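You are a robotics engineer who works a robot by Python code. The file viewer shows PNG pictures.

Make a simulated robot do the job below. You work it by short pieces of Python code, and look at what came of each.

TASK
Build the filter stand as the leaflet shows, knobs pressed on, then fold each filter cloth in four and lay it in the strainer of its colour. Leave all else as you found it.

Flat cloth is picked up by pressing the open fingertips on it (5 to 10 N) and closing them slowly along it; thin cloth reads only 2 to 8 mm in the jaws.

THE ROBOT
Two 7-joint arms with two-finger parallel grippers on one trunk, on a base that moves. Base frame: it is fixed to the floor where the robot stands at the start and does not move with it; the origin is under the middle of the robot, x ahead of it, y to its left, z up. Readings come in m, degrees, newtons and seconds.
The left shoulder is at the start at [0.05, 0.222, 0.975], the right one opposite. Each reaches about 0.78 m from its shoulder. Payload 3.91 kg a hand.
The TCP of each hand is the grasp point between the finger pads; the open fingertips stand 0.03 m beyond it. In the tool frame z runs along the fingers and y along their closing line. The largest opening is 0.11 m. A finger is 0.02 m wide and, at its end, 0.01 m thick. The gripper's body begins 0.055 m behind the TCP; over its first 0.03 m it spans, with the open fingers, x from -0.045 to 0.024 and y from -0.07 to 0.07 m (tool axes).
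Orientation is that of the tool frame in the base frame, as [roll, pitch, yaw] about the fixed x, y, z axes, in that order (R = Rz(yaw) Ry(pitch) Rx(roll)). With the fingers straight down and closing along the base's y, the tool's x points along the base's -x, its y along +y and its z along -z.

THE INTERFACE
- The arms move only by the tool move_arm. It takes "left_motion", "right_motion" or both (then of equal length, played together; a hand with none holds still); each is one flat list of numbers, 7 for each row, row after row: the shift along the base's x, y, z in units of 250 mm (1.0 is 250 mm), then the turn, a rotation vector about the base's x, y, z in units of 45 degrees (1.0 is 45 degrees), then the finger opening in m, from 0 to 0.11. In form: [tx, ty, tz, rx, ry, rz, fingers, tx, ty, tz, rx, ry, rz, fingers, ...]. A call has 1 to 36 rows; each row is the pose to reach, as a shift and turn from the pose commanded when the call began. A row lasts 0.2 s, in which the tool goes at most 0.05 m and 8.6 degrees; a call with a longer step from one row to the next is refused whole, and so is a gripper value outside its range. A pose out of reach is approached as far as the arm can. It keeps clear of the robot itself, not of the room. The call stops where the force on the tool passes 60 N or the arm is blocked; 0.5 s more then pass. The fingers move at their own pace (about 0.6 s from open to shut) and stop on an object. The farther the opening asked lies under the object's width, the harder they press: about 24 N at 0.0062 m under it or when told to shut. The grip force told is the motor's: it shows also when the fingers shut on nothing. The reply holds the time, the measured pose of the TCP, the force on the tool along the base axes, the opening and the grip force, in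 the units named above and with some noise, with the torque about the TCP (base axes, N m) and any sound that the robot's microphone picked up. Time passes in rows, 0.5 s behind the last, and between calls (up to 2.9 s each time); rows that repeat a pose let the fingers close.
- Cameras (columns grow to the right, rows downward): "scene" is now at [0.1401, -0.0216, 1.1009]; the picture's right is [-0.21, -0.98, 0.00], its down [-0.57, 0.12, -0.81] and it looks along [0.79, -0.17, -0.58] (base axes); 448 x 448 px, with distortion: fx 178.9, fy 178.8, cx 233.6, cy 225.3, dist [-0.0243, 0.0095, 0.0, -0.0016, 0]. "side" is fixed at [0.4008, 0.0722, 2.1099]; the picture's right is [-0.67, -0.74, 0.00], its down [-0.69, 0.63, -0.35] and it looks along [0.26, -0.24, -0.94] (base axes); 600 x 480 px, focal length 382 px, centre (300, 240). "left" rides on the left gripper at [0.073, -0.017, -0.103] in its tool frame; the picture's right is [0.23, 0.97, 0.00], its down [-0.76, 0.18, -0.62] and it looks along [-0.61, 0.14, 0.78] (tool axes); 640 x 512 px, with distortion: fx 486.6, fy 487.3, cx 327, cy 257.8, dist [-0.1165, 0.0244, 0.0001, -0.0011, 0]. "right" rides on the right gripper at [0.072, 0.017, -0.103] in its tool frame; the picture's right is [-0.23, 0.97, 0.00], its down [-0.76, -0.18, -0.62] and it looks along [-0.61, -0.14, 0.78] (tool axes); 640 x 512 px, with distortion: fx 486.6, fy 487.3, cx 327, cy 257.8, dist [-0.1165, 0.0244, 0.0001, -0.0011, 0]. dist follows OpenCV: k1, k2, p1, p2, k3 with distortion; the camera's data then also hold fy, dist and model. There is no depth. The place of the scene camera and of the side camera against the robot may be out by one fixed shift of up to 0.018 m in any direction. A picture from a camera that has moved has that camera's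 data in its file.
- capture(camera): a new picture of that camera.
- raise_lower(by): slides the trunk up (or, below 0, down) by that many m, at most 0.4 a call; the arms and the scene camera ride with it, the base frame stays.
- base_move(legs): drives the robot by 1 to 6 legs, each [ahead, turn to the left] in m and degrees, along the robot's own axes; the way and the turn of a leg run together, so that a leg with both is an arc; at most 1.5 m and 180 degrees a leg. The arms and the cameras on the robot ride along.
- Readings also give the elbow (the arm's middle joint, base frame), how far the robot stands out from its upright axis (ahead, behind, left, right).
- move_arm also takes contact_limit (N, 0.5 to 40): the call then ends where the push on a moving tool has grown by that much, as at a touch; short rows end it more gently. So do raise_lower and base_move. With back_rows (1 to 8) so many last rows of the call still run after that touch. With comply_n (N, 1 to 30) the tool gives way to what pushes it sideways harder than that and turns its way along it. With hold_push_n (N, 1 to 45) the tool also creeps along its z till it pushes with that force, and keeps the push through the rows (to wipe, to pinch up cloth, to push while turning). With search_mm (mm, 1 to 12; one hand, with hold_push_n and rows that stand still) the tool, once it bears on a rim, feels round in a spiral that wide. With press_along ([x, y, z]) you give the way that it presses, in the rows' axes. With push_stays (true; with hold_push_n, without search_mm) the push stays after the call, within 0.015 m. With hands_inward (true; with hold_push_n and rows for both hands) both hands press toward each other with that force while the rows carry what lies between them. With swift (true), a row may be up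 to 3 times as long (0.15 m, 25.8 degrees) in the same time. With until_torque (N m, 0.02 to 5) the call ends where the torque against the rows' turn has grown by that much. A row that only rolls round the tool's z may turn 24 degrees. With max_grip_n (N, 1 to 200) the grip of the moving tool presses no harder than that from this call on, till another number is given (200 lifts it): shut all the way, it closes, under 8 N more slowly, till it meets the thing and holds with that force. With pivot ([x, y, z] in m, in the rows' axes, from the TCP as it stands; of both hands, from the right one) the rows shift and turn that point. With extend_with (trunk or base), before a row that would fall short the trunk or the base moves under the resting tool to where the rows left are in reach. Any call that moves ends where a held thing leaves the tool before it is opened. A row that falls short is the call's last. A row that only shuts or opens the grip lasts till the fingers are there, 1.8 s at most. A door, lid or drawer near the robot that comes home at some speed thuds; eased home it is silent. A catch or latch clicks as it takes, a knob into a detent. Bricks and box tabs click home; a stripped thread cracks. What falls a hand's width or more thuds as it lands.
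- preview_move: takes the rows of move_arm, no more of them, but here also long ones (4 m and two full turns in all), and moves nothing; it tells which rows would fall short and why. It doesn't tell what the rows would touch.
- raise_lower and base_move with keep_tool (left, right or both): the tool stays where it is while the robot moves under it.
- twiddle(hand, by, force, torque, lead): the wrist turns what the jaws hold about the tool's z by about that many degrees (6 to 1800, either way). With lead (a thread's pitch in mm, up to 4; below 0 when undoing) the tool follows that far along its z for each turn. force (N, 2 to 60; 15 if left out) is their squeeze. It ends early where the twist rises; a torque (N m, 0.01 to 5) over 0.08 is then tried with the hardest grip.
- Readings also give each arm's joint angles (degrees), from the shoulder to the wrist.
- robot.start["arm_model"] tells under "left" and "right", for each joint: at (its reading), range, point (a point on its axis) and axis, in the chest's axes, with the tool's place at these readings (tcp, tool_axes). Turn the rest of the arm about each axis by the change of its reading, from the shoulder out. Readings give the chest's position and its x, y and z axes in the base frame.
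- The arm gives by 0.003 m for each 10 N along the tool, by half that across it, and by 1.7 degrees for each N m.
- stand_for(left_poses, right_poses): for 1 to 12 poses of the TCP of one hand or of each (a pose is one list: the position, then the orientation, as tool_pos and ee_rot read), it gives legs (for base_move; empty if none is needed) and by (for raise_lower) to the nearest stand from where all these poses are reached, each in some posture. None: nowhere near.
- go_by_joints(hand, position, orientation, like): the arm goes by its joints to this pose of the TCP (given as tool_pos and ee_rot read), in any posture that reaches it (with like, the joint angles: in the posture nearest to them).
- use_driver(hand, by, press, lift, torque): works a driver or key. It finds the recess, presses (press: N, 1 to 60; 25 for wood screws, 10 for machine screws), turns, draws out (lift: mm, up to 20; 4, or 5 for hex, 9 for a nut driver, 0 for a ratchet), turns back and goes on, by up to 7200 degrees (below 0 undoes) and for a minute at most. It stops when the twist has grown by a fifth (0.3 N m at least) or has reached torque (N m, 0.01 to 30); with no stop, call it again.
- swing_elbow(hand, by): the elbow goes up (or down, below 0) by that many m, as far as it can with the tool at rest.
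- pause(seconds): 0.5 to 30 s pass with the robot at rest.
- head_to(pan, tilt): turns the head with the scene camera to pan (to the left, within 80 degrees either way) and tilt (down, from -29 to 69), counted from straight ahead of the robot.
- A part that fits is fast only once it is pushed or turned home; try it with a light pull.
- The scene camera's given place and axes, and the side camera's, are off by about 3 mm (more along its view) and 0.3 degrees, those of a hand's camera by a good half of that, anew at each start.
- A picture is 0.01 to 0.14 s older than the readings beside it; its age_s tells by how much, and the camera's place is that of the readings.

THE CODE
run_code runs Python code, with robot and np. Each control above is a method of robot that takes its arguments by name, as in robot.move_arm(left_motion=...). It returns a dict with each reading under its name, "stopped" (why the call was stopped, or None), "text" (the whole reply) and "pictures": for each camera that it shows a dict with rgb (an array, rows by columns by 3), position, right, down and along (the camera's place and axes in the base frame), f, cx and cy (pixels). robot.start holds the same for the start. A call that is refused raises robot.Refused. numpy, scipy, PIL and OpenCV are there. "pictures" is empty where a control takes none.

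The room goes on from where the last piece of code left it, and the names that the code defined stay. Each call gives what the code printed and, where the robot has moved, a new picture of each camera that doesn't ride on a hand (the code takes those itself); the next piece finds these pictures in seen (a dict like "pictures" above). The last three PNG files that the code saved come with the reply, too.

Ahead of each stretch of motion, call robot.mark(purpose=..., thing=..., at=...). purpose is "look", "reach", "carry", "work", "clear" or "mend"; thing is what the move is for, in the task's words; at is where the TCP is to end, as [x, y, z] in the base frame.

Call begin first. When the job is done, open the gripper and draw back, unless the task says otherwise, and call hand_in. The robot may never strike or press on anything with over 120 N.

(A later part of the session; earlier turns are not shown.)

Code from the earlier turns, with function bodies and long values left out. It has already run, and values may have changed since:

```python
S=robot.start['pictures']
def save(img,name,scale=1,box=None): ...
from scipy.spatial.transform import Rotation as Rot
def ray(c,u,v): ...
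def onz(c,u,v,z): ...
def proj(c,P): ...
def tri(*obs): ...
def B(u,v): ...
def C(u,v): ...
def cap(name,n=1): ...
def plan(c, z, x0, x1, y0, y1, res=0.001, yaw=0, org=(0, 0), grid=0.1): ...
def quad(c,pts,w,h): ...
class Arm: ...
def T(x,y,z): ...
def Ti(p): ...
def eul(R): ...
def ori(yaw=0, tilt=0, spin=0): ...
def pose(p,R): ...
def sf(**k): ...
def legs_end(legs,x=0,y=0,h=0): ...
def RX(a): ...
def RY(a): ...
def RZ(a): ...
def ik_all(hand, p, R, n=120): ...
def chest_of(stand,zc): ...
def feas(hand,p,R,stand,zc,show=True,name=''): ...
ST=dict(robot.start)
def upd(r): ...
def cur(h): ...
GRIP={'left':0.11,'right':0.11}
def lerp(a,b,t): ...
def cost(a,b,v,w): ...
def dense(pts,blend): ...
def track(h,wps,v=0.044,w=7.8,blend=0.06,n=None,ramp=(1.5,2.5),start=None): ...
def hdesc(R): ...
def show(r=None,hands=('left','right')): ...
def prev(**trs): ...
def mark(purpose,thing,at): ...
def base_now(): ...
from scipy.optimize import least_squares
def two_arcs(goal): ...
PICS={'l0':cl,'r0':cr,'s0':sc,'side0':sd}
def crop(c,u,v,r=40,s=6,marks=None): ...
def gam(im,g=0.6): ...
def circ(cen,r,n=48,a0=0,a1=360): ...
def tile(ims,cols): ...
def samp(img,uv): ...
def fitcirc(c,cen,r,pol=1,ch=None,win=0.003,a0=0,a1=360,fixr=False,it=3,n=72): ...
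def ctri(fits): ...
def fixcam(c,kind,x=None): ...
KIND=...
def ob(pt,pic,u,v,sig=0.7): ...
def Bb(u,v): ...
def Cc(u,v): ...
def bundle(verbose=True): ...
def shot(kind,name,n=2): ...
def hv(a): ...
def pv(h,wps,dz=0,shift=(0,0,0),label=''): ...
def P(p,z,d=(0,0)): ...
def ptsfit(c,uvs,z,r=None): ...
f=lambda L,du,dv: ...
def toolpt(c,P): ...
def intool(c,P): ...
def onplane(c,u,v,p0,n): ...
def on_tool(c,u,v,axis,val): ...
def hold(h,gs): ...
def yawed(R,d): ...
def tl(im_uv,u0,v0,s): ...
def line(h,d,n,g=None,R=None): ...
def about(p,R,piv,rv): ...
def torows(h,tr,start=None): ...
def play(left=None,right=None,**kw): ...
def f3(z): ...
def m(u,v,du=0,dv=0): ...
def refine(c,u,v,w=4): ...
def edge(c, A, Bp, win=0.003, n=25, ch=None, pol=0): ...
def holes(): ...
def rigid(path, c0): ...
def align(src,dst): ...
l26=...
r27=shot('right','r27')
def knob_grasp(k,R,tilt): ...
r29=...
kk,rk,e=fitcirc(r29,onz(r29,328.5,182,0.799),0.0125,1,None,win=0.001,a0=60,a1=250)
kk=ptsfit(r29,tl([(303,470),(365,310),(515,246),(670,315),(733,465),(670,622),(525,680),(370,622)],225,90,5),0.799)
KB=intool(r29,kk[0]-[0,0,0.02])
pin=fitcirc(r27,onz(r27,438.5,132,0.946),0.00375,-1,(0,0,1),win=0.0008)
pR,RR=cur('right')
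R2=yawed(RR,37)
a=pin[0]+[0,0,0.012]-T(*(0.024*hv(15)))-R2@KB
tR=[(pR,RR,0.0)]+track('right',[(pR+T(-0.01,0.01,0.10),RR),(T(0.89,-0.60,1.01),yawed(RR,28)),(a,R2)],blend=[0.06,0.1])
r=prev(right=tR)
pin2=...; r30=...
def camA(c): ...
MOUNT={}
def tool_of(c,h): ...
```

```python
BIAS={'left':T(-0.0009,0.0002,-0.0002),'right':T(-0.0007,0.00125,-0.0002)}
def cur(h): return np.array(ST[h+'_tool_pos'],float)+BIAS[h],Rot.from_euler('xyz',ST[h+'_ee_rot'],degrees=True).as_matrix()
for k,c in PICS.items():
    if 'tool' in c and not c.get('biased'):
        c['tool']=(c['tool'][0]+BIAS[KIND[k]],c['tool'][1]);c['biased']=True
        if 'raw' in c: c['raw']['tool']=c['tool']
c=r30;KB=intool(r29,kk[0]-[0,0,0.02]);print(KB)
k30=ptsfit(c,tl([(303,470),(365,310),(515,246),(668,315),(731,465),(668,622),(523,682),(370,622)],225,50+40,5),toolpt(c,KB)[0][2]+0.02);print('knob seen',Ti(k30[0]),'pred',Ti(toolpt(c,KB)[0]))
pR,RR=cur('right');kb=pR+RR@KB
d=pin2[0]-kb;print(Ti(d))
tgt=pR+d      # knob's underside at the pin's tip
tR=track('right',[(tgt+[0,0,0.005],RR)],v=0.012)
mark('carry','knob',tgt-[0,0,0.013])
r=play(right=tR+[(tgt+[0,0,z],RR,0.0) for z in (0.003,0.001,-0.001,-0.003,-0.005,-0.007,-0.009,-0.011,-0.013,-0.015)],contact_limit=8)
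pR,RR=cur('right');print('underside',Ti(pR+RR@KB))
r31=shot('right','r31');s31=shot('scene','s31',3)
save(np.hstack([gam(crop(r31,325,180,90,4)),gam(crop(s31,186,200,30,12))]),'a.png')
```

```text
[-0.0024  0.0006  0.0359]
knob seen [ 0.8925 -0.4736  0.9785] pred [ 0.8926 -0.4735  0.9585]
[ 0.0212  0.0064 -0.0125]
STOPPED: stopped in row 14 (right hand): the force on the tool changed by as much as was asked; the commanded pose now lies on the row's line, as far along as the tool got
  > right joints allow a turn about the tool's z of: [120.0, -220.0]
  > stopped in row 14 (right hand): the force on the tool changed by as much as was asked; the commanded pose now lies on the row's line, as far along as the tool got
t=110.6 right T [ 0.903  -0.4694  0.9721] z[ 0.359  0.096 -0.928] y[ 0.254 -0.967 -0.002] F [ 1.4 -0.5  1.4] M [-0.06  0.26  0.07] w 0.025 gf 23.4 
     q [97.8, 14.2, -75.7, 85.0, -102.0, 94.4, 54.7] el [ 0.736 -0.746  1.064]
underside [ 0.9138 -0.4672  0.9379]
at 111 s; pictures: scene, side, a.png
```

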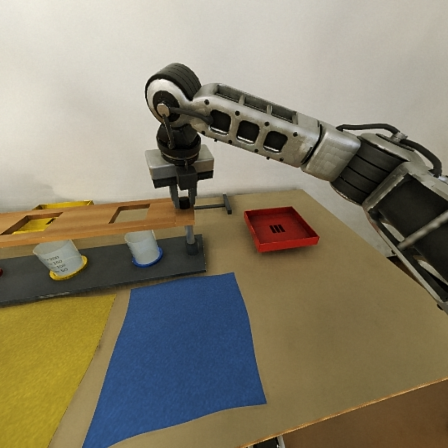

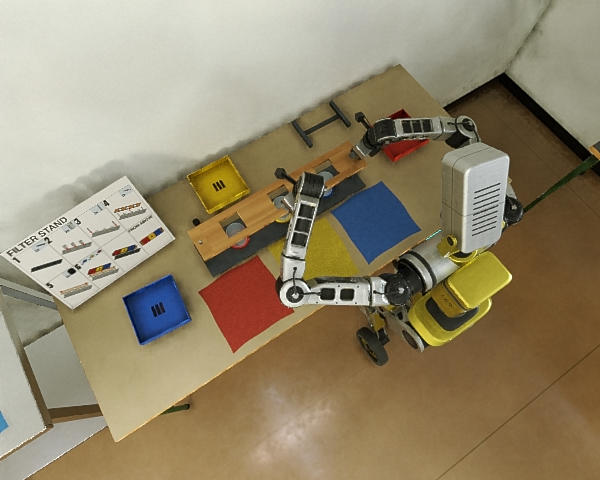

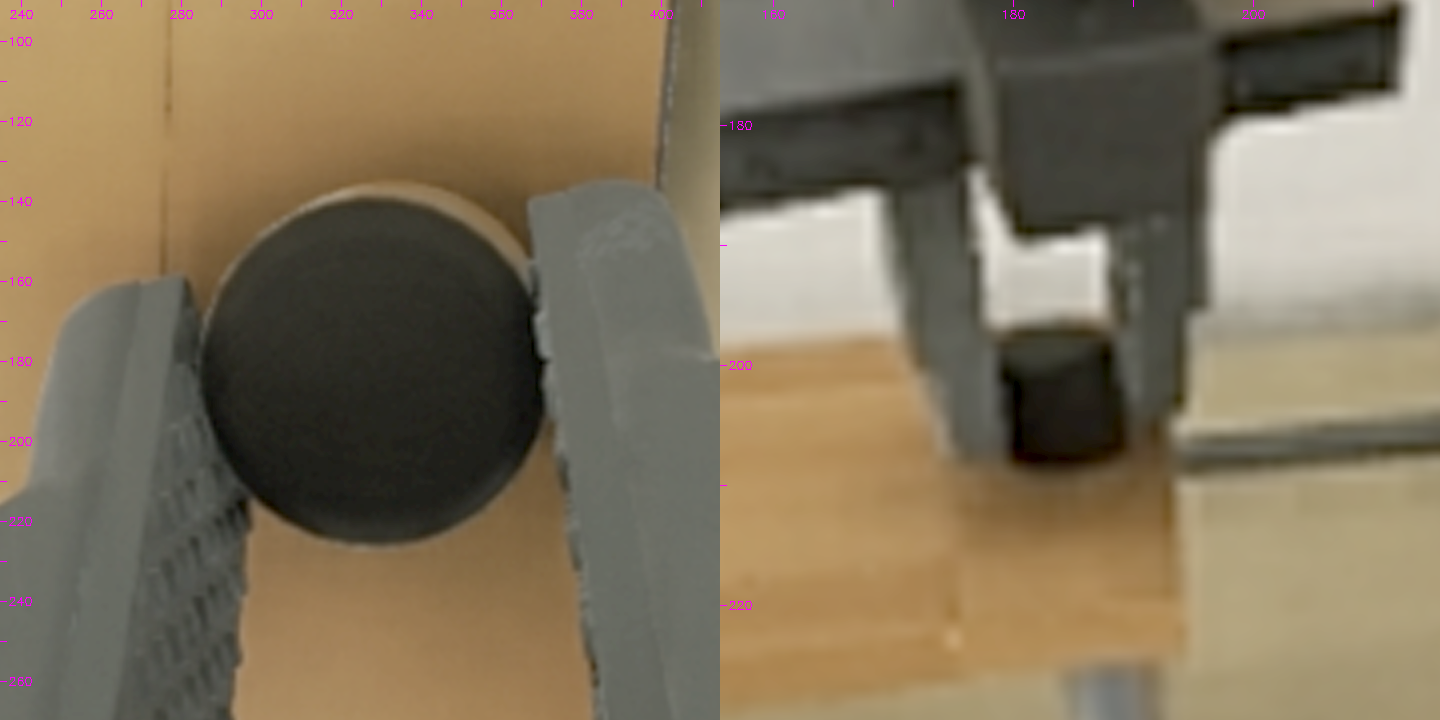

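```python
mark('work','knob',cur('right')[0]-[0,0,0.004])
r=play(right=hold('right',[0.0]*7),hold_push_n=28,press_along=[0,0,-1])
pR,RR=cur('right');print('underside',Ti(pR+RR@KB))
r32=shot('right','r32');s32=shot('scene','s32',3)
save(np.hstack([gam(crop(r32,325,180,90,4)),gam(crop(s32,186,200,30,12))]),'a.png')
```

```text
> right joints allow a turn about the tool's z of: [130.0, -220.0]
  > heard: snap
t=112.2 right T [ 0.9021 -0.4693  0.9662] z[ 0.384  0.103 -0.918] y[ 0.256 -0.967 -0.002] F [ 1.8 -3.4 27.9] M [-0.01 -0.1   0.13] w 0.025 gf 23.1 
     q [96.9, 14.9, -76.2, 86.8, -103.7, 93.0, 55.7] el [ 0.735 -0.75   1.059]
underside [ 0.9139 -0.4667  0.9323]
at 112 s; pictures: scene, side, a.png
```

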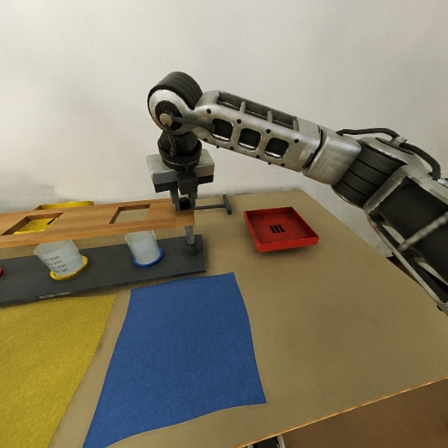

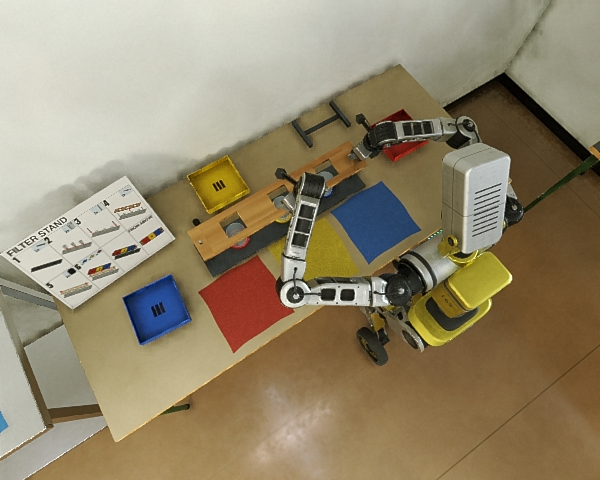

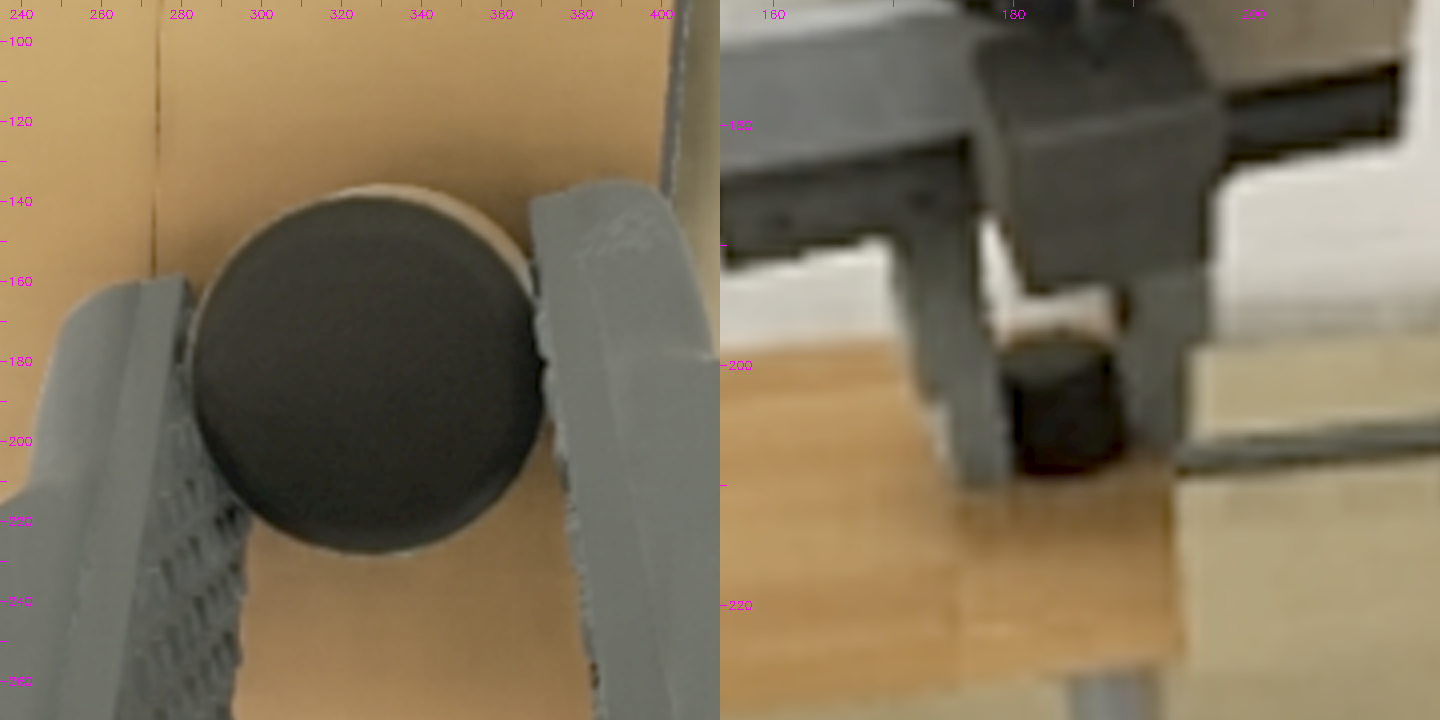

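```python
def knobtop(c,z0,uv,r_ref,h):
    p,rr,e=fitcirc(c,onz(c,*uv,z0),r_ref,1,None,win=0.0008)
    o=c['position'];z=o[2]-(o[2]-z0)*r_ref/rr
    return onz(c,*proj(c,p),z),rr,e
p,rref,e=fitcirc(r29,onz(r29,328.5,182,0.799),0.0125,1,None,win=0.0008);print(rref,e)
for n,c,z in (('r30',r30,0.9785),('r31',r31,0.958),('r32',r32,0.956)):
    p,rr,e=knobtop(c,z,(328,182),rref,'right');print(n,Ti(p),rr,e)
ph=fitcirc(r30,onz(r30,325,105,0.934),0.0058,1,None,win=0.0008,a0=-100,a1=20);print(Ti(ph[0]),ph[1:])
for c in (r30,r31,r32): print(edge(c,(0.935,-0.487,0.934),(0.965,-0.487,0.934),ch=(1,0,-1)),edge(c,(0.935,-0.4465,0.934),(0.96,-0.4465,0.934),win=0.0015,pol=1))
print(ST['right_force'])
```

```text
0.012524530739409647 6.642202884243881e-05
r30 [ 0.8926 -0.4736  0.9791] 0.012577713517033828 3.581422294170974e-05
r31 [ 0.9139 -0.4671  0.958 ] 0.012520375227472487 6.699061245986946e-05
r32 [ 0.9138 -0.467   0.9563] 0.01255100107119075 5.88588371818331e-05
[ 0.9148 -0.4684  0.934 ] (np.float64(0.005001344878144821), np.float64(3.591276520078807e-05))
(array([ 0.935 , -0.4879,  0.934 ]), array([ 0.965, -0.487,  0.934]), np.float64(0.00013727645165441892)) (array([ 0.935 , -0.4475,  0.934 ]), array([ 0.96  , -0.4469,  0.934 ]), np.float64(8.687292160449974e-06))
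(array([ 0.935 , -0.4873,  0.934 ]), array([ 0.965 , -0.4874,  0.934 ]), np.float64(2.602513730115433e-05)) (array([ 0.935 , -0.4471,  0.934 ]), array([ 0.96  , -0.4474,  0.934 ]), np.float64(5.359737376809965e-05))
(array([ 0.935 , -0.4873,  0.934 ]), array([ 0.965 , -0.4874,  0.934 ]), np.float64(2.779951674305455e-05)) (array([ 0.935 , -0.4471,  0.934 ]), array([ 0.96  , -0.4471,  0.934 ]), np.float64(6.995638569130195e-05))
[1.2, -3.6, 27.9]
at 112 s; pictures: none, as the robot has not moved
```

```python
NOM={'left':np.array([0.0725,-0.017,-0.1033]),'right':np.array([0.0725,0.017,-0.1033])}
def tool_of(c,h):
    o,A=camA(c);R=A@MOUNT[h][1].T;return o-R@NOM[h],R
p,R=tool_of(cap('right'),'right');print(Ti(p),hdesc(R),Ti(cur('right')[0]))
r=upd(robot.pause(seconds=0.5));show(r,('right',))
```

```text
[ 0.9023 -0.4694  0.9662] z[ 0.384  0.103 -0.918] y[ 0.256 -0.967 -0.001] [ 0.9021 -0.4693  0.9662]
t=112.8 right T [ 0.902  -0.4693  0.9662] z[ 0.384  0.103 -0.918] y[ 0.256 -0.967 -0.002] F [ 1.5 -3.3 27.8] M [-0.   -0.11  0.14] w 0.025 gf 23.0 
     q [96.9, 14.9, -76.2, 86.9, -103.8, 93.0, 55.7] el [ 0.735 -0.75   1.059]
at 113 s; pictures: scene, side
```

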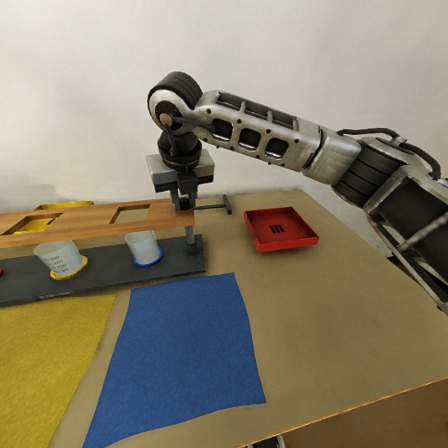

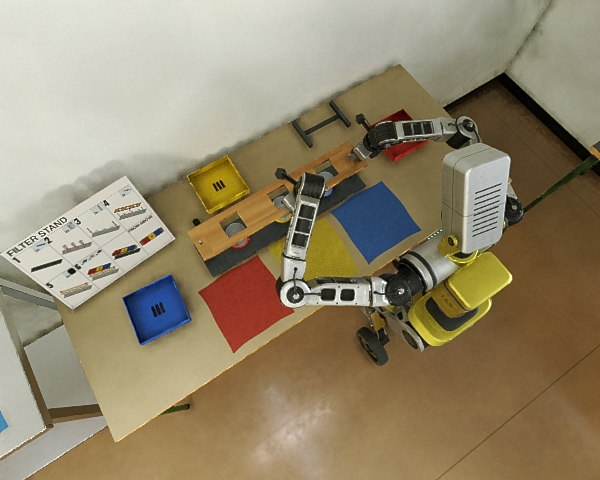

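```python
def rel(h,ds,g=None,**kw):
    rows=[]
    for i,d in enumerate(ds):
        gg=GRIP[h] if g is None else (g[i] if isinstance(g,(list,tuple)) else g)
        rows+=[float(x) for x in np.array(d)/0.25]+[0,0,0,float(gg)]
    r=upd(robot.move_arm(**{h+'_motion':rows},**kw));GRIP[h]=gg;show(r,(h,));return r
mark('work','knob',cur('right')[0]+[0,0,0.003])
rel('right',[[0,0,z] for z in (0.005,0.010,0.013)])
r33=shot('right','r33');s33=shot('scene','s33',3);c=r33
p,rr,e=knobtop(c,0.958,(328,182),rref,'right');print(Ti(p),rr,e)
print(edge(c,(0.935,-0.487,0.934),(0.965,-0.487,0.934),ch=(1,0,-1)),edge(c,(0.935,-0.4465,0.934),(0.96,-0.4465,0.934),win=0.0015,pol=1))
save(tile([gam(crop(r32,325,180,90,4)),gam(crop(s32,186,215,30,12)),gam(crop(r33,325,180,90,4)),gam(crop(s33,186,215,30,12))],2),'a.png')
```

```text
> right joints allow a turn about the tool's z of: [120.0, -220.0]
t=113.7 right T [ 0.9032 -0.4691  0.9665] z[ 0.367  0.098 -0.925] y[ 0.257 -0.966  0.   ] F [ 0.5 -1.5  4.5] M [ 0.09 -0.13  0.16] w 0.025 gf 22.4 
     q [97.2, 14.4, -76.1, 85.7, -102.8, 93.7, 55.0] el [ 0.736 -0.747  1.061]
[ 0.9145 -0.4667  0.9568] 0.012409690526645098 6.769423187091261e-05
(array([ 0.935 , -0.4871,  0.934 ]), array([ 0.965 , -0.4871,  0.934 ]), np.float64(1.6283588356713602e-05)) (array([ 0.935 , -0.4469,  0.934 ]), array([ 0.96  , -0.4469,  0.934 ]), np.float64(6.114416701444417e-05))
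at 114 s; pictures: scene, side, a.png
```

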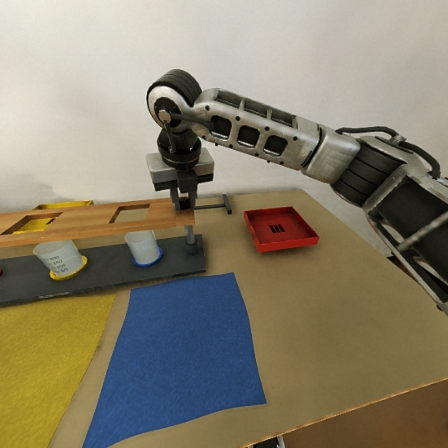

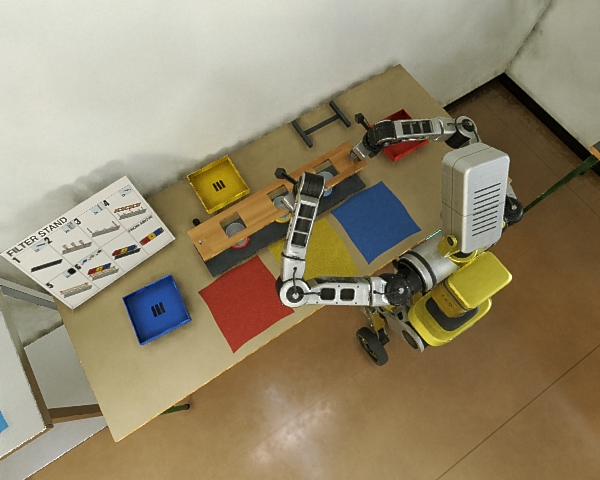

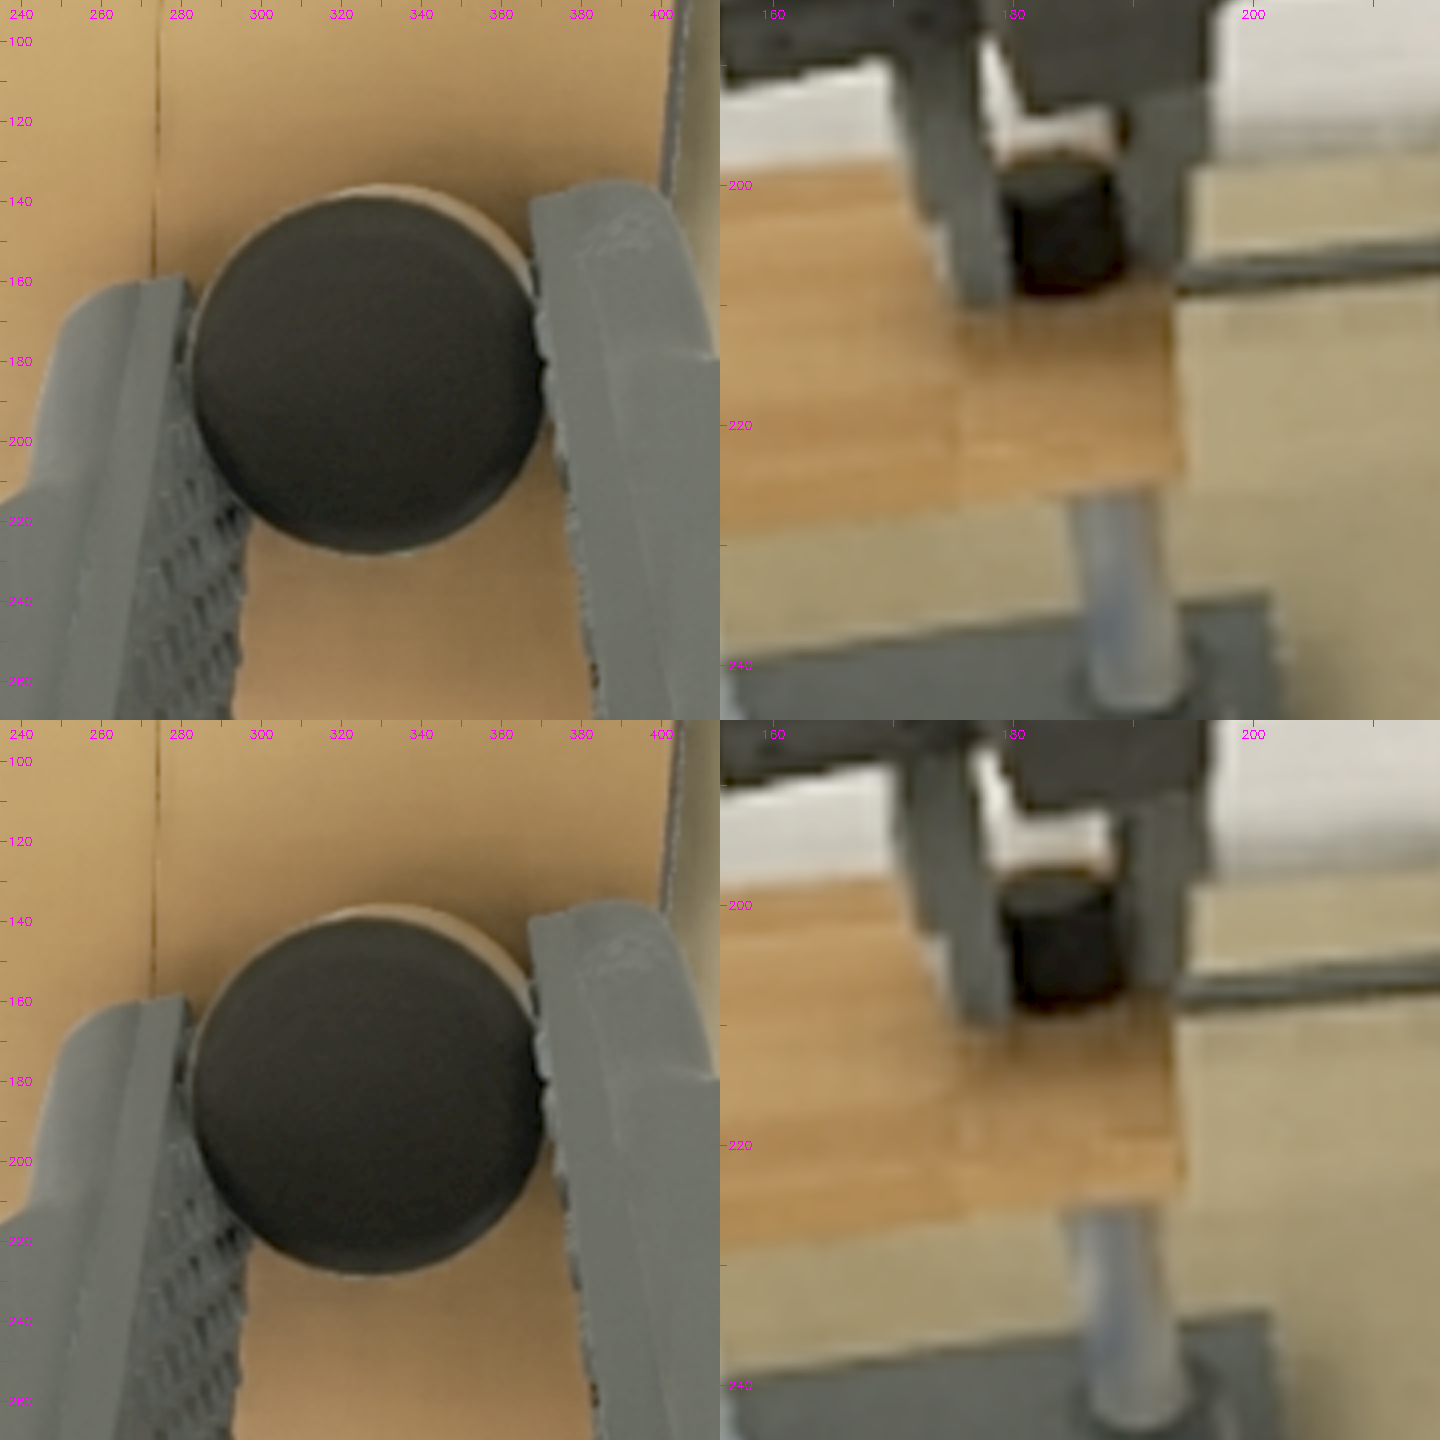

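```python
rel('right',[[0,0,z] for z in (0.003,0.006,0.007)])
r34=shot('right','r34');s34=shot('scene','s34',3);c=r34
p,rr,e=knobtop(c,0.96,(328,182),rref,'right');print(Ti(p),rr,e)
print(edge(c,(0.935,-0.487,0.934),(0.965,-0.487,0.934),ch=(1,0,-1)),edge(c,(0.935,-0.4465,0.934),(0.96,-0.4465,0.934),win=0.0015,pol=1))
save(tile([gam(crop(r33,325,180,90,4)),gam(crop(s33,186,215,30,12)),gam(crop(r34,325,180,90,4)),gam(crop(s34,186,215,30,12))],2),'a.png')
```

```text
> right joints allow a turn about the tool's z of: [120.0, -220.0]
t=114.8 right T [ 0.9035 -0.4687  0.9692] z[ 0.356  0.093 -0.93 ] y[ 0.257 -0.967  0.002] F [ 0.6 -1.  -2.9] M [0.03 0.13 0.09] w 0.025 gf 23.0 
     q [97.6, 14.0, -76.0, 84.8, -102.2, 94.3, 54.6] el [ 0.736 -0.745  1.063]
[ 0.9146 -0.4664  0.9593] 0.012457319853069387 7.08573792330335e-05
(array([ 0.935, -0.487,  0.934]), array([ 0.965, -0.487,  0.934]), np.float64(2.829287237005274e-05)) (array([ 0.935 , -0.4462,  0.934 ]), array([ 0.96  , -0.4461,  0.934 ]), np.float64(5.926147013549809e-05))
at 115 s; pictures: scene, side, a.png
```

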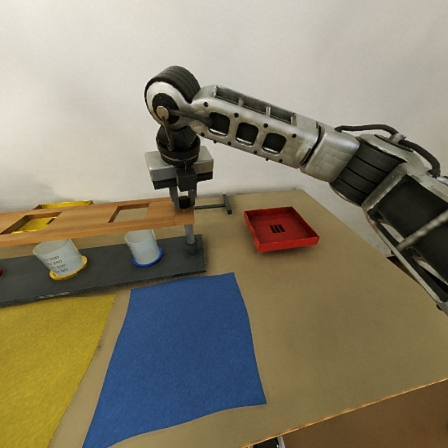

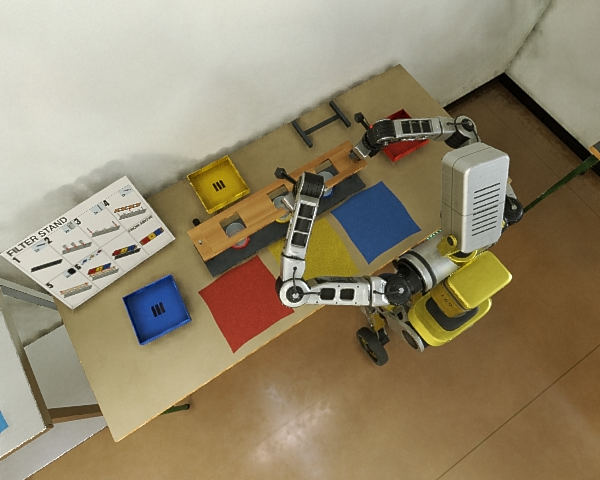

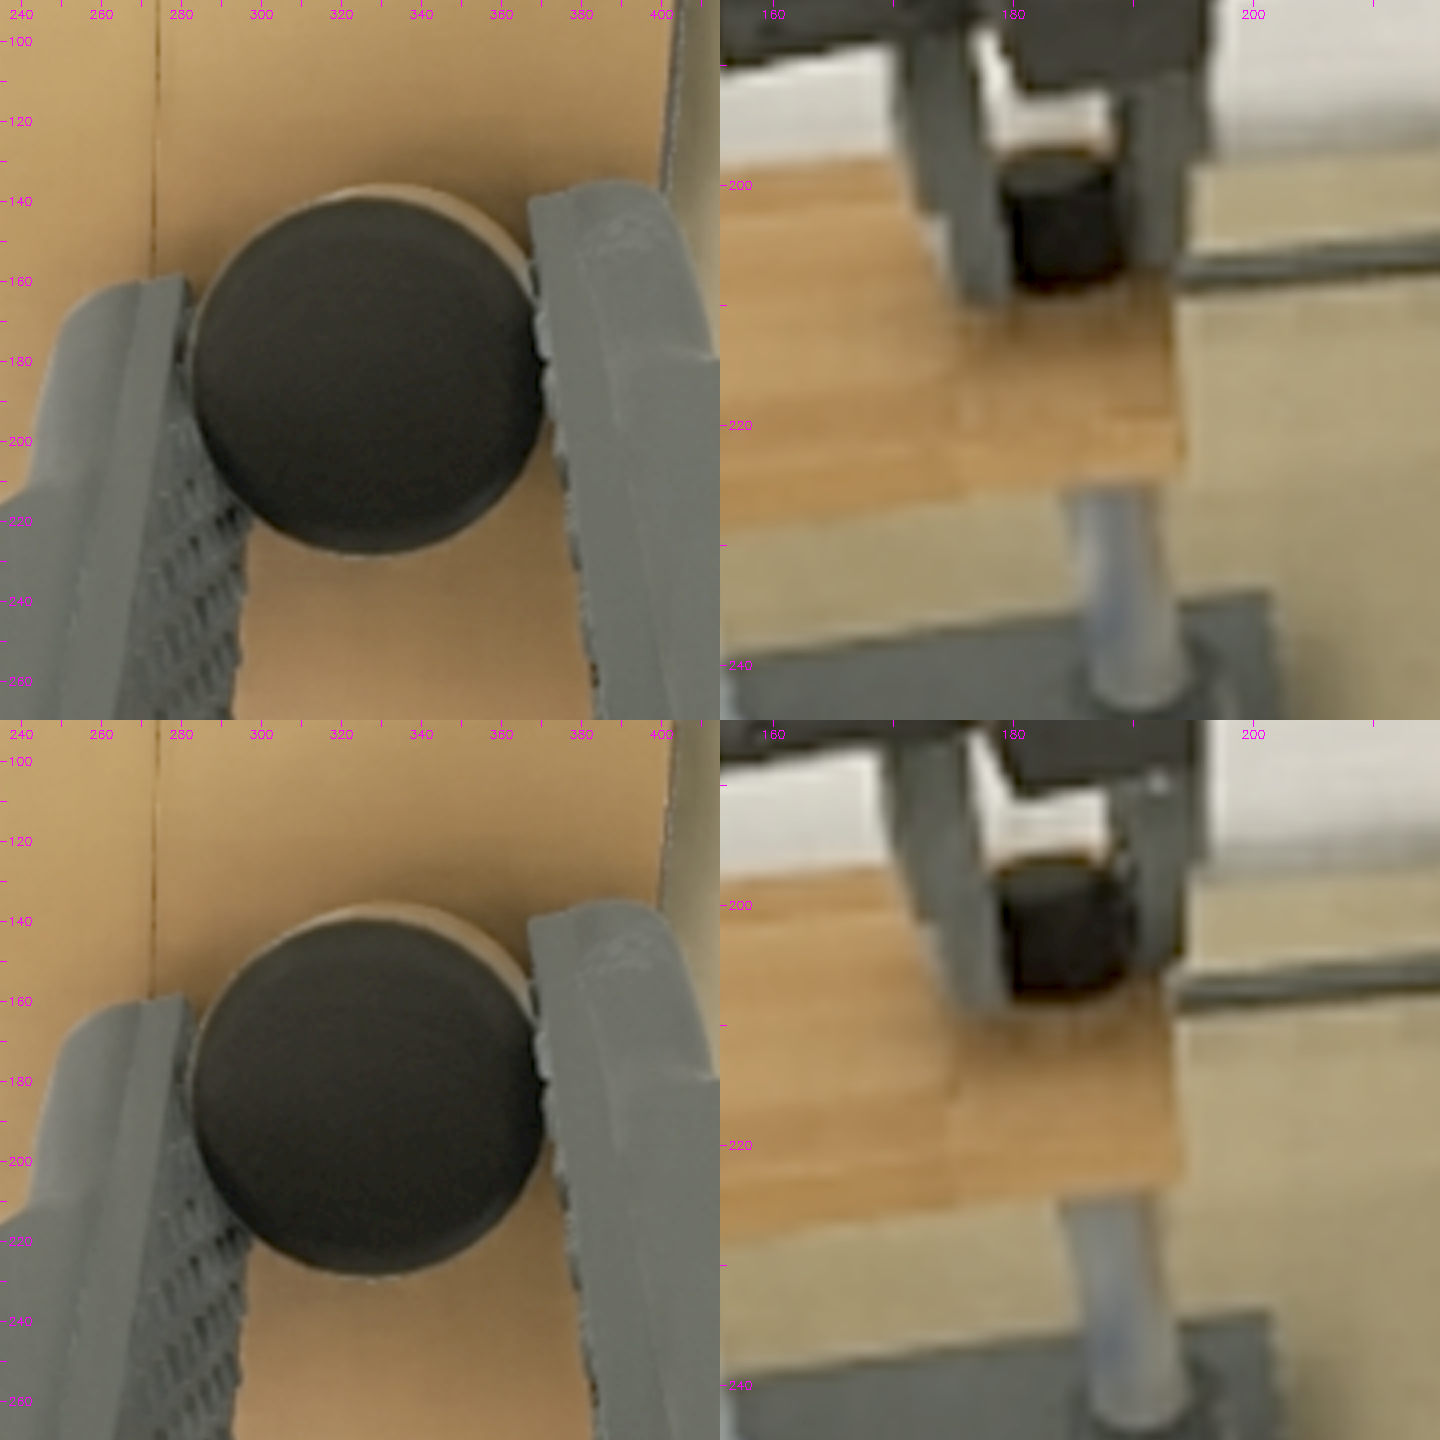

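```python
def sfs(label,**k):
    r=robot.stand_for(**k)
    if r.get('legs') is None: print(label,None);return
    e=legs_end(r['legs'],*base_now());print(label,np.round(e,3),'zc',round(ST['chest position'][2]+r['by'],3))
sfs('knob1 t8',left_poses=[pose(T(1.058,0.132,0.812),ori(0,8,180))])
sfs('knob1 t0',left_poses=[pose(T(1.062,0.132,0.812),ori(0,0,180))])
sfs('knob1+pin',left_poses=[pose(T(1.058,0.132,0.812),ori(0,8,180)),pose(T(1.058,0.132,1.0),ori(0,8,180)),pose(T(0.91,0.153,0.98),ori(0,8,180))])
for x in (1.02,1.05,1.08,1.1,1.12,1.14,1.16):
  for y in (0.13,0.1,0.07):
    sfs('x %.2f y %.2f'%(x,y),left_poses=[pose(T(x,y,0.9),ori(0,0,180))])
```

```text
knob1 t8 [  0.317  -0.022 -59.7  ] zc 1.02
knob1 t0 [  0.317  -0.022 -59.7  ] zc 1.02
knob1+pin [  0.317   0.054 -59.7  ] zc 1.12
x 1.02 y 0.13 [  0.317  -0.022 -59.7  ] zc 1.02
x 1.02 y 0.10 [  0.317  -0.022 -59.7  ] zc 1.02
x 1.02 y 0.07 [  0.317  -0.022 -59.7  ] zc 1.02
x 1.05 y 0.13 [  0.317  -0.022 -59.7  ] zc 1.02
x 1.05 y 0.10 [  0.317  -0.022 -59.7  ] zc 1.02
x 1.05 y 0.07 [  0.317  -0.022 -59.7  ] zc 1.02
x 1.08 y 0.13 [  0.317  -0.022 -59.7  ] zc 1.02
x 1.08 y 0.10 [  0.317  -0.022 -59.7  ] zc 1.02
x 1.08 y 0.07 [  0.317  -0.022 -59.7  ] zc 1.02
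x 1.10 y 0.13 None
x 1.10 y 0.10 None
x 1.10 y 0.07 None
x 1.12 y 0.13 None
x 1.12 y 0.10 None
x 1.12 y 0.07 None
x 1.14 y 0.13 None
x 1.14 y 0.10 None
x 1.14 y 0.07 None
x 1.16 y 0.13 None
x 1.16 y 0.10 None
x 1.16 y 0.07 None
at 115 s; pictures: scene, side
```

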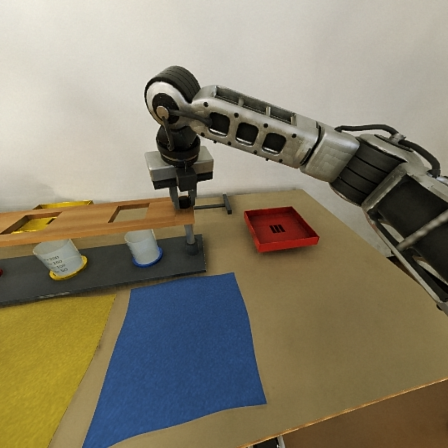

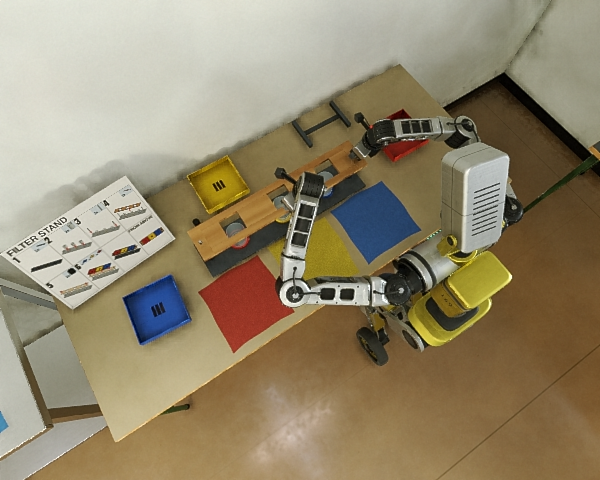

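```python
mark('clear','knob',cur('right')[0]+[0,0,0.07])
rel('right',[[0,0,-0.003],[0,0,-0.0055],[0,0,-0.0055],[0,0,0.005],[0,0,0.018]],g=[0,0,0.05,0.05,0.05])
r35=shot('right','r35')
r=upd(robot.raise_lower(by=0.055));show(r);print(Ti(ST['chest position']))
b0=(Ti(ST['chest position'])[0],Ti(ST['chest position'])[1],base_now()[2])
def f3(z):
    e=legs_end([[z[0],0],[0,80-b0[2]],[z[1],0],[0.26,-80]],*b0);return [e[0]-0.405,e[1]+0.10]
z=least_squares(f3,[-0.2,0.2]).x;legs=[[float(z[0]),0],[0,float(80-b0[2])],[float(z[1]),0],[0.26,-80]];print(legs)
if cur('right')[0][2]>1.03:
    mark('reach','second knob',T(1.058,0.132,0.812))
    r=upd(robot.base_move(legs=legs));show(r);print(base_now(),Ti(ST['chest position']),ST['chest axes'])
    l36=shot('left','l36');r36=shot('right','r36');s36=shot('scene','s36',3)
    save(np.hstack([r35['rgb'],l36['rgb'],r36['rgb']]),'a.png');save(s36,'b.png',3)
```

```text
> right joints allow a turn about the tool's z of: [120.0, -220.0]
t=116.3 right T [ 0.9027 -0.4689  0.9889] z[ 0.356  0.094 -0.93 ] y[ 0.258 -0.966  0.002] F [ 0.8 -0.4 -0.7] M [-0.06 -0.03  0.03] w 0.05 gf 0.0 
     q [99.5, 13.3, -74.8, 83.2, -100.7, 95.9, 53.7] el [ 0.735 -0.742  1.073]
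t=117.5 left T [ 0.8292 -0.1597  1.1045] z[ 0.334  0.063 -0.94 ] y[ 0.177 -0.984 -0.003] F [ 1.  -2.5 -0.6] M [0.34 0.07 0.08] w 0.0515 gf 0.0 
     q [111.1, 61.3, -75.0, 104.1, -87.9, 108.0, 52.1] el [0.59  0.003 1.137]
t=117.5 right T [ 0.903  -0.4689  1.0429] z[ 0.356  0.093 -0.93 ] y[ 0.257 -0.967  0.002] F [ 0.  -0.9  0.5] M [ 0.22 -0.08 -0.05] w 0.05 gf 0.1 
     q [99.5, 13.4, -74.9, 83.2, -100.8, 95.8, 53.7] el [ 0.735 -0.742  1.128]
[ 0.3947 -0.471   1.0744]
[[-0.2115319882864141, 0], [0, 79.7], [0.22155474545548243, 0], [0.26, -80]]
  > cut short: leg 4
t=127.4 left T [0.8283 0.2204 1.1051] z[ 0.333  0.069 -0.94 ] y[ 0.194 -0.981 -0.003] F [ 0.2 -1.2 -0.2] M [ 0.3  -0.12  0.15] w 0.0515 gf 0.1 
     q [111.1, 61.2, -74.9, 103.9, -88.0, 108.2, 52.0] el [0.587 0.38  1.137]
t=127.4 right T [ 0.9061 -0.0878  1.0438] z[ 0.355  0.099 -0.93 ] y[ 0.273 -0.962  0.002] F [ 1.7 -0.8  0.8] M [0.06 0.15 0.1 ] w 0.05 gf 0.1 
     q [99.5, 13.4, -74.8, 83.3, -100.7, 95.9, 53.7] el [ 0.743 -0.364  1.128]
(np.float64(0.3976187237672417), np.float64(-0.1007239321596904), 1.0999999999999996) [ 0.3985 -0.0979  1.0744] [[0.99, -0.1412, 0.0001], [0.1412, 0.99, -0.0001], [-0.0001, 0.0001, 1.0]]
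at 127 s; pictures: scene, side, a.png, b.png
```

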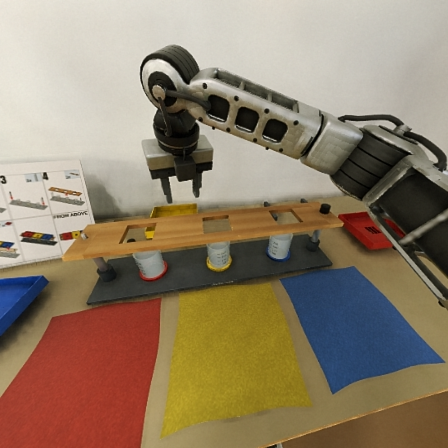

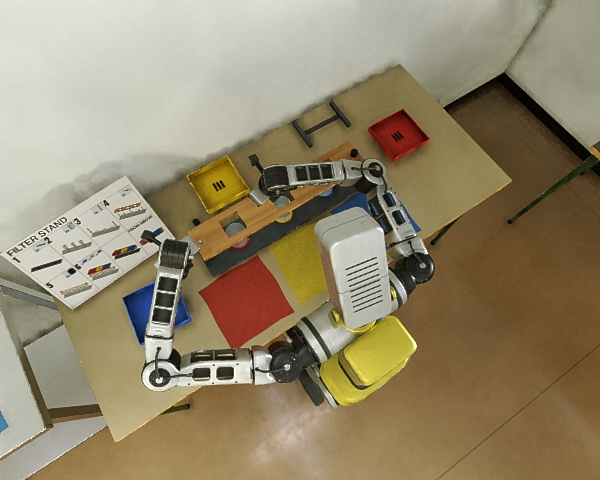

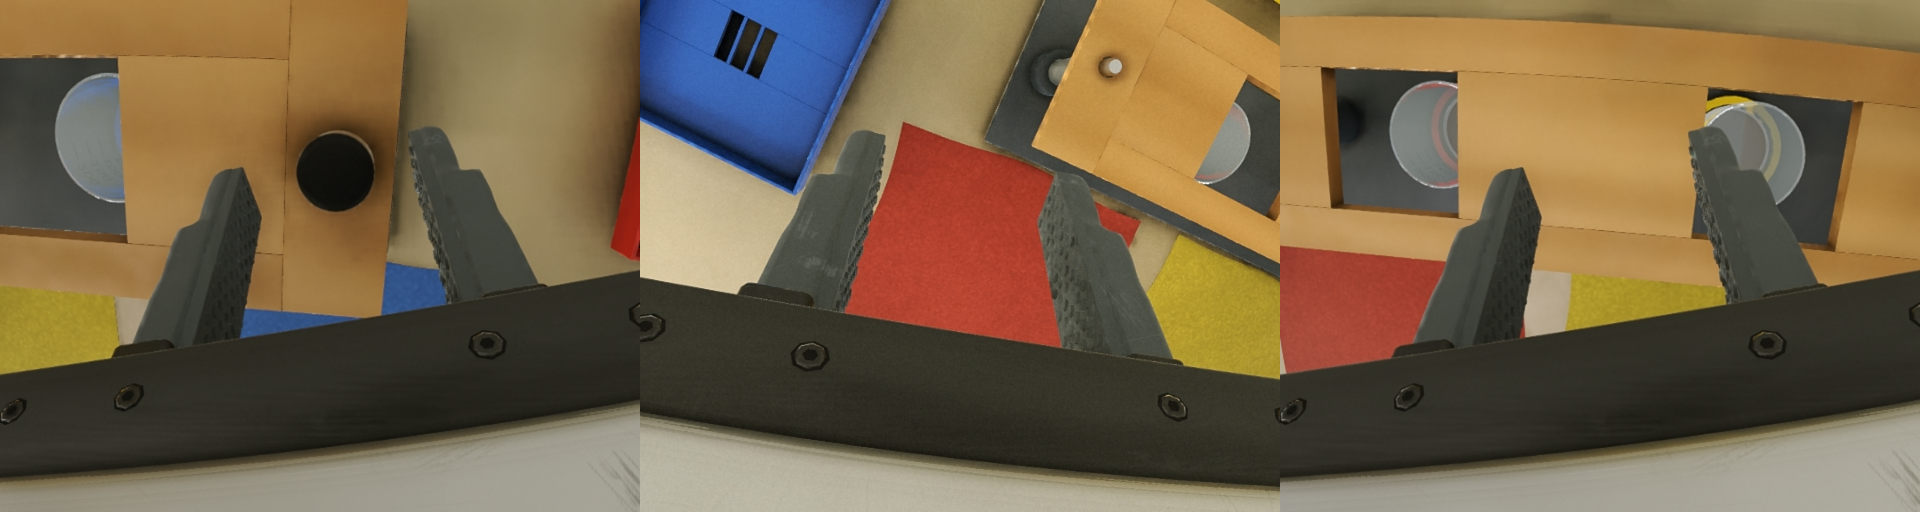

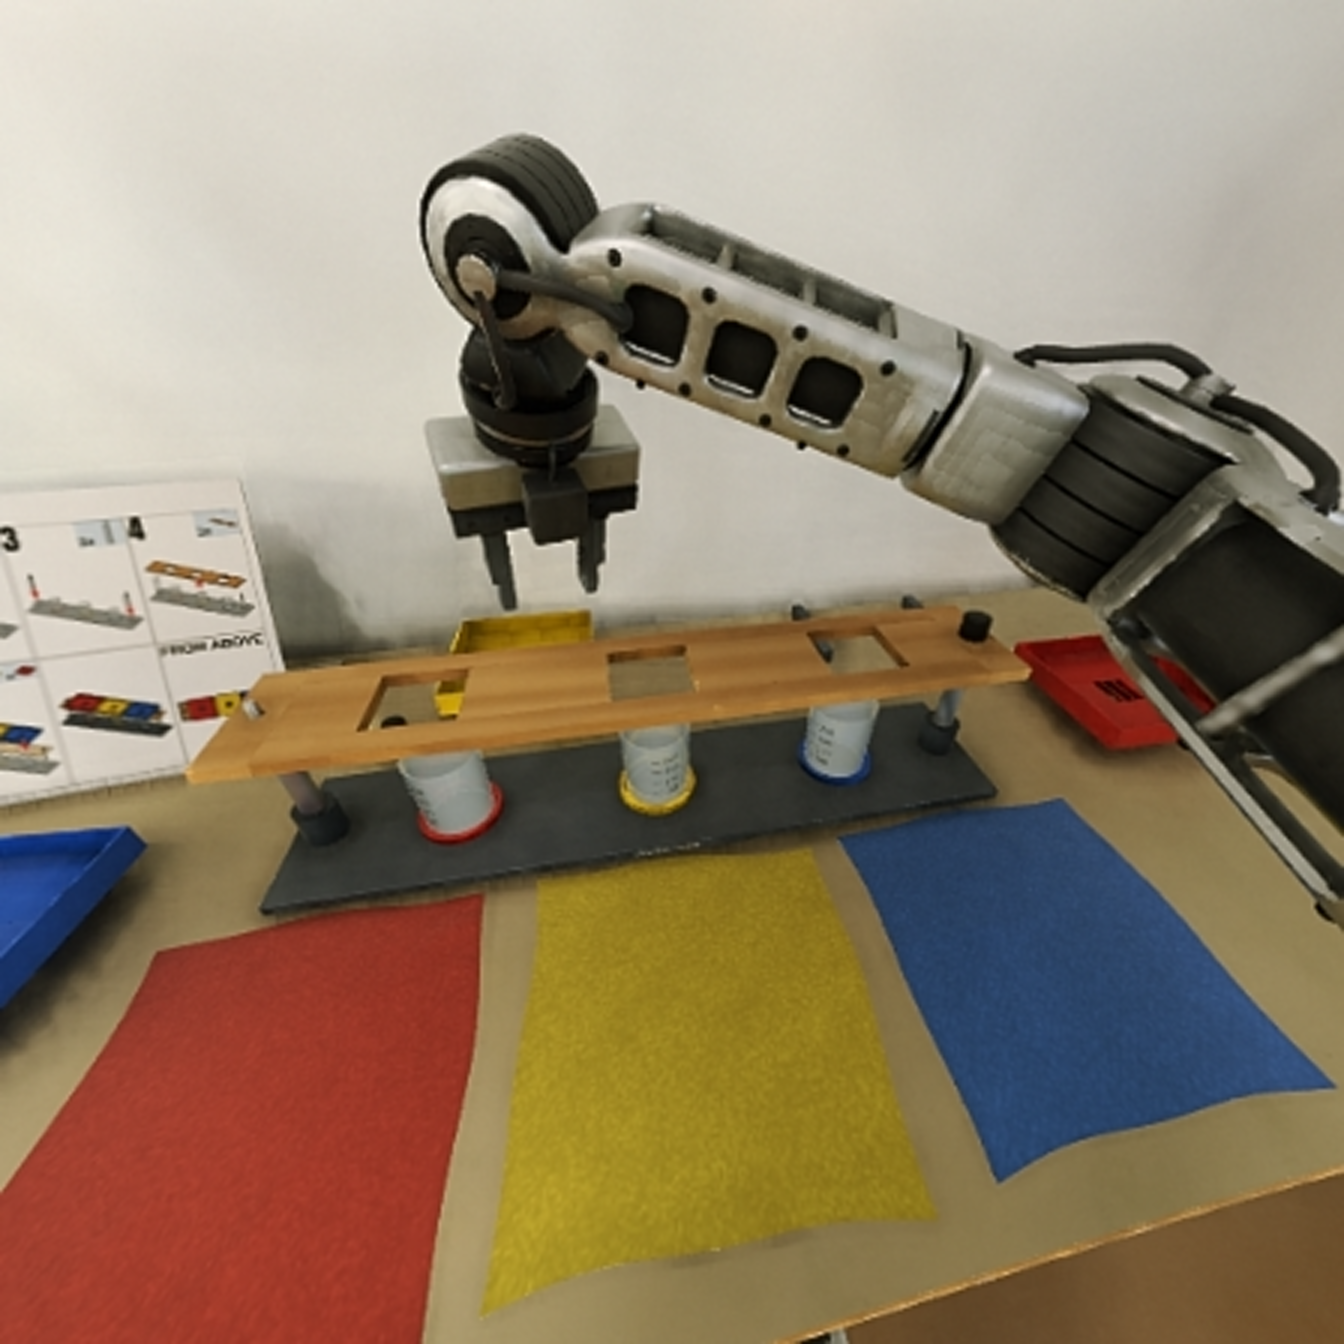

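```python
l1=fixcam(PICS['l1'],'left');l26=fixcam(l26,'left')
print('leaflet corner',Ti(onz(l26,*m(198,78),0.781)),Ti(onz(l1,*m(533,308),0.781)))
for n,uv in (('NR',(196,261)),('NL',(383,298))): print('yellow lower',n,Ti(onz(l1,*m(*uv),0.80)))
for n,uv in (('NR',(189,277)),('NL',(382,316))): print('yellow rim',n,Ti(onz(l1,*m(*uv),0.829)))
mark('reach','second knob',T(1.058,0.132,0.812))
r=upd(robot.base_move(legs=[[0.007,-6]]));show(r);print(base_now(),Ti(ST['chest position']),ST['chest axes'])
def shoulder(h):
    A=np.array(ST['chest axes']);return np.array(ST['chest position'])+np.array([0.05,0.2222 if h=='left' else -0.2222,0])@A
def wd(h,p,R): return round(float(np.linalg.norm(p-0.19*R[:,2]-shoulder(h))),3)
print(Ti(shoulder('left')),Ti(shoulder('right')))
k1=np.array([1.062,0.132])
for t in (6,8,10): 
    R=ori(0,t,180);g=knob_grasp(k1,R,t);print(t,Ti(g),wd('left',g,R),wd('left',g+[0,0,0.19],R))
```

```text
leaflet corner [1.0533 0.2302 0.781 ] [1.053  0.2303 0.781 ]
yellow lower NR [ 1.0584 -0.1006  0.8   ]
yellow lower NL [1.0613 0.0774 0.8   ]
yellow rim NR [ 1.0561 -0.0989  0.829 ]
yellow rim NL [1.0606 0.0773 0.829 ]
t=128.5 left T [0.8661 0.1739 1.1052] z[ 0.339  0.034 -0.94 ] y[ 0.09  -0.996 -0.003] F [ 0.4 -1.3  0.1] M [ 0.23 -0.    0.15] w 0.0515 gf 0.1 
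     q [111.1, 61.3, -74.9, 103.9, -88.0, 108.2, 52.0] el [0.643 0.357 1.137]
t=128.5 right T [ 0.9109 -0.141   1.0437] z[ 0.365  0.062 -0.929] y[ 0.171 -0.985  0.002] F [ 0.6 -0.7  1.1] M [-0.03  0.13  0.11] w 0.05 gf 0.0 
     q [99.5, 13.5, -74.8, 83.5, -100.7, 95.9, 53.8] el [ 0.72  -0.399  1.128]
(np.float64(0.40377372976212483), np.float64(-0.09932182617120264), -5.0) [ 0.4056 -0.0978  1.0744] [[0.9699, -0.2437, 0.0001], [0.2437, 0.9699, -0.0001], [-0.0001, 0.0001, 1.0]]
[0.4744 0.1193 1.0744] [ 0.4364 -0.3235  1.0744]
6 [1.0596 0.132  0.8124] 0.57 0.578
8 [1.0588 0.132  0.8126] 0.563 0.57
10 [1.058  0.132  0.8128] 0.556 0.563
at 128 s; pictures: scene, side
```

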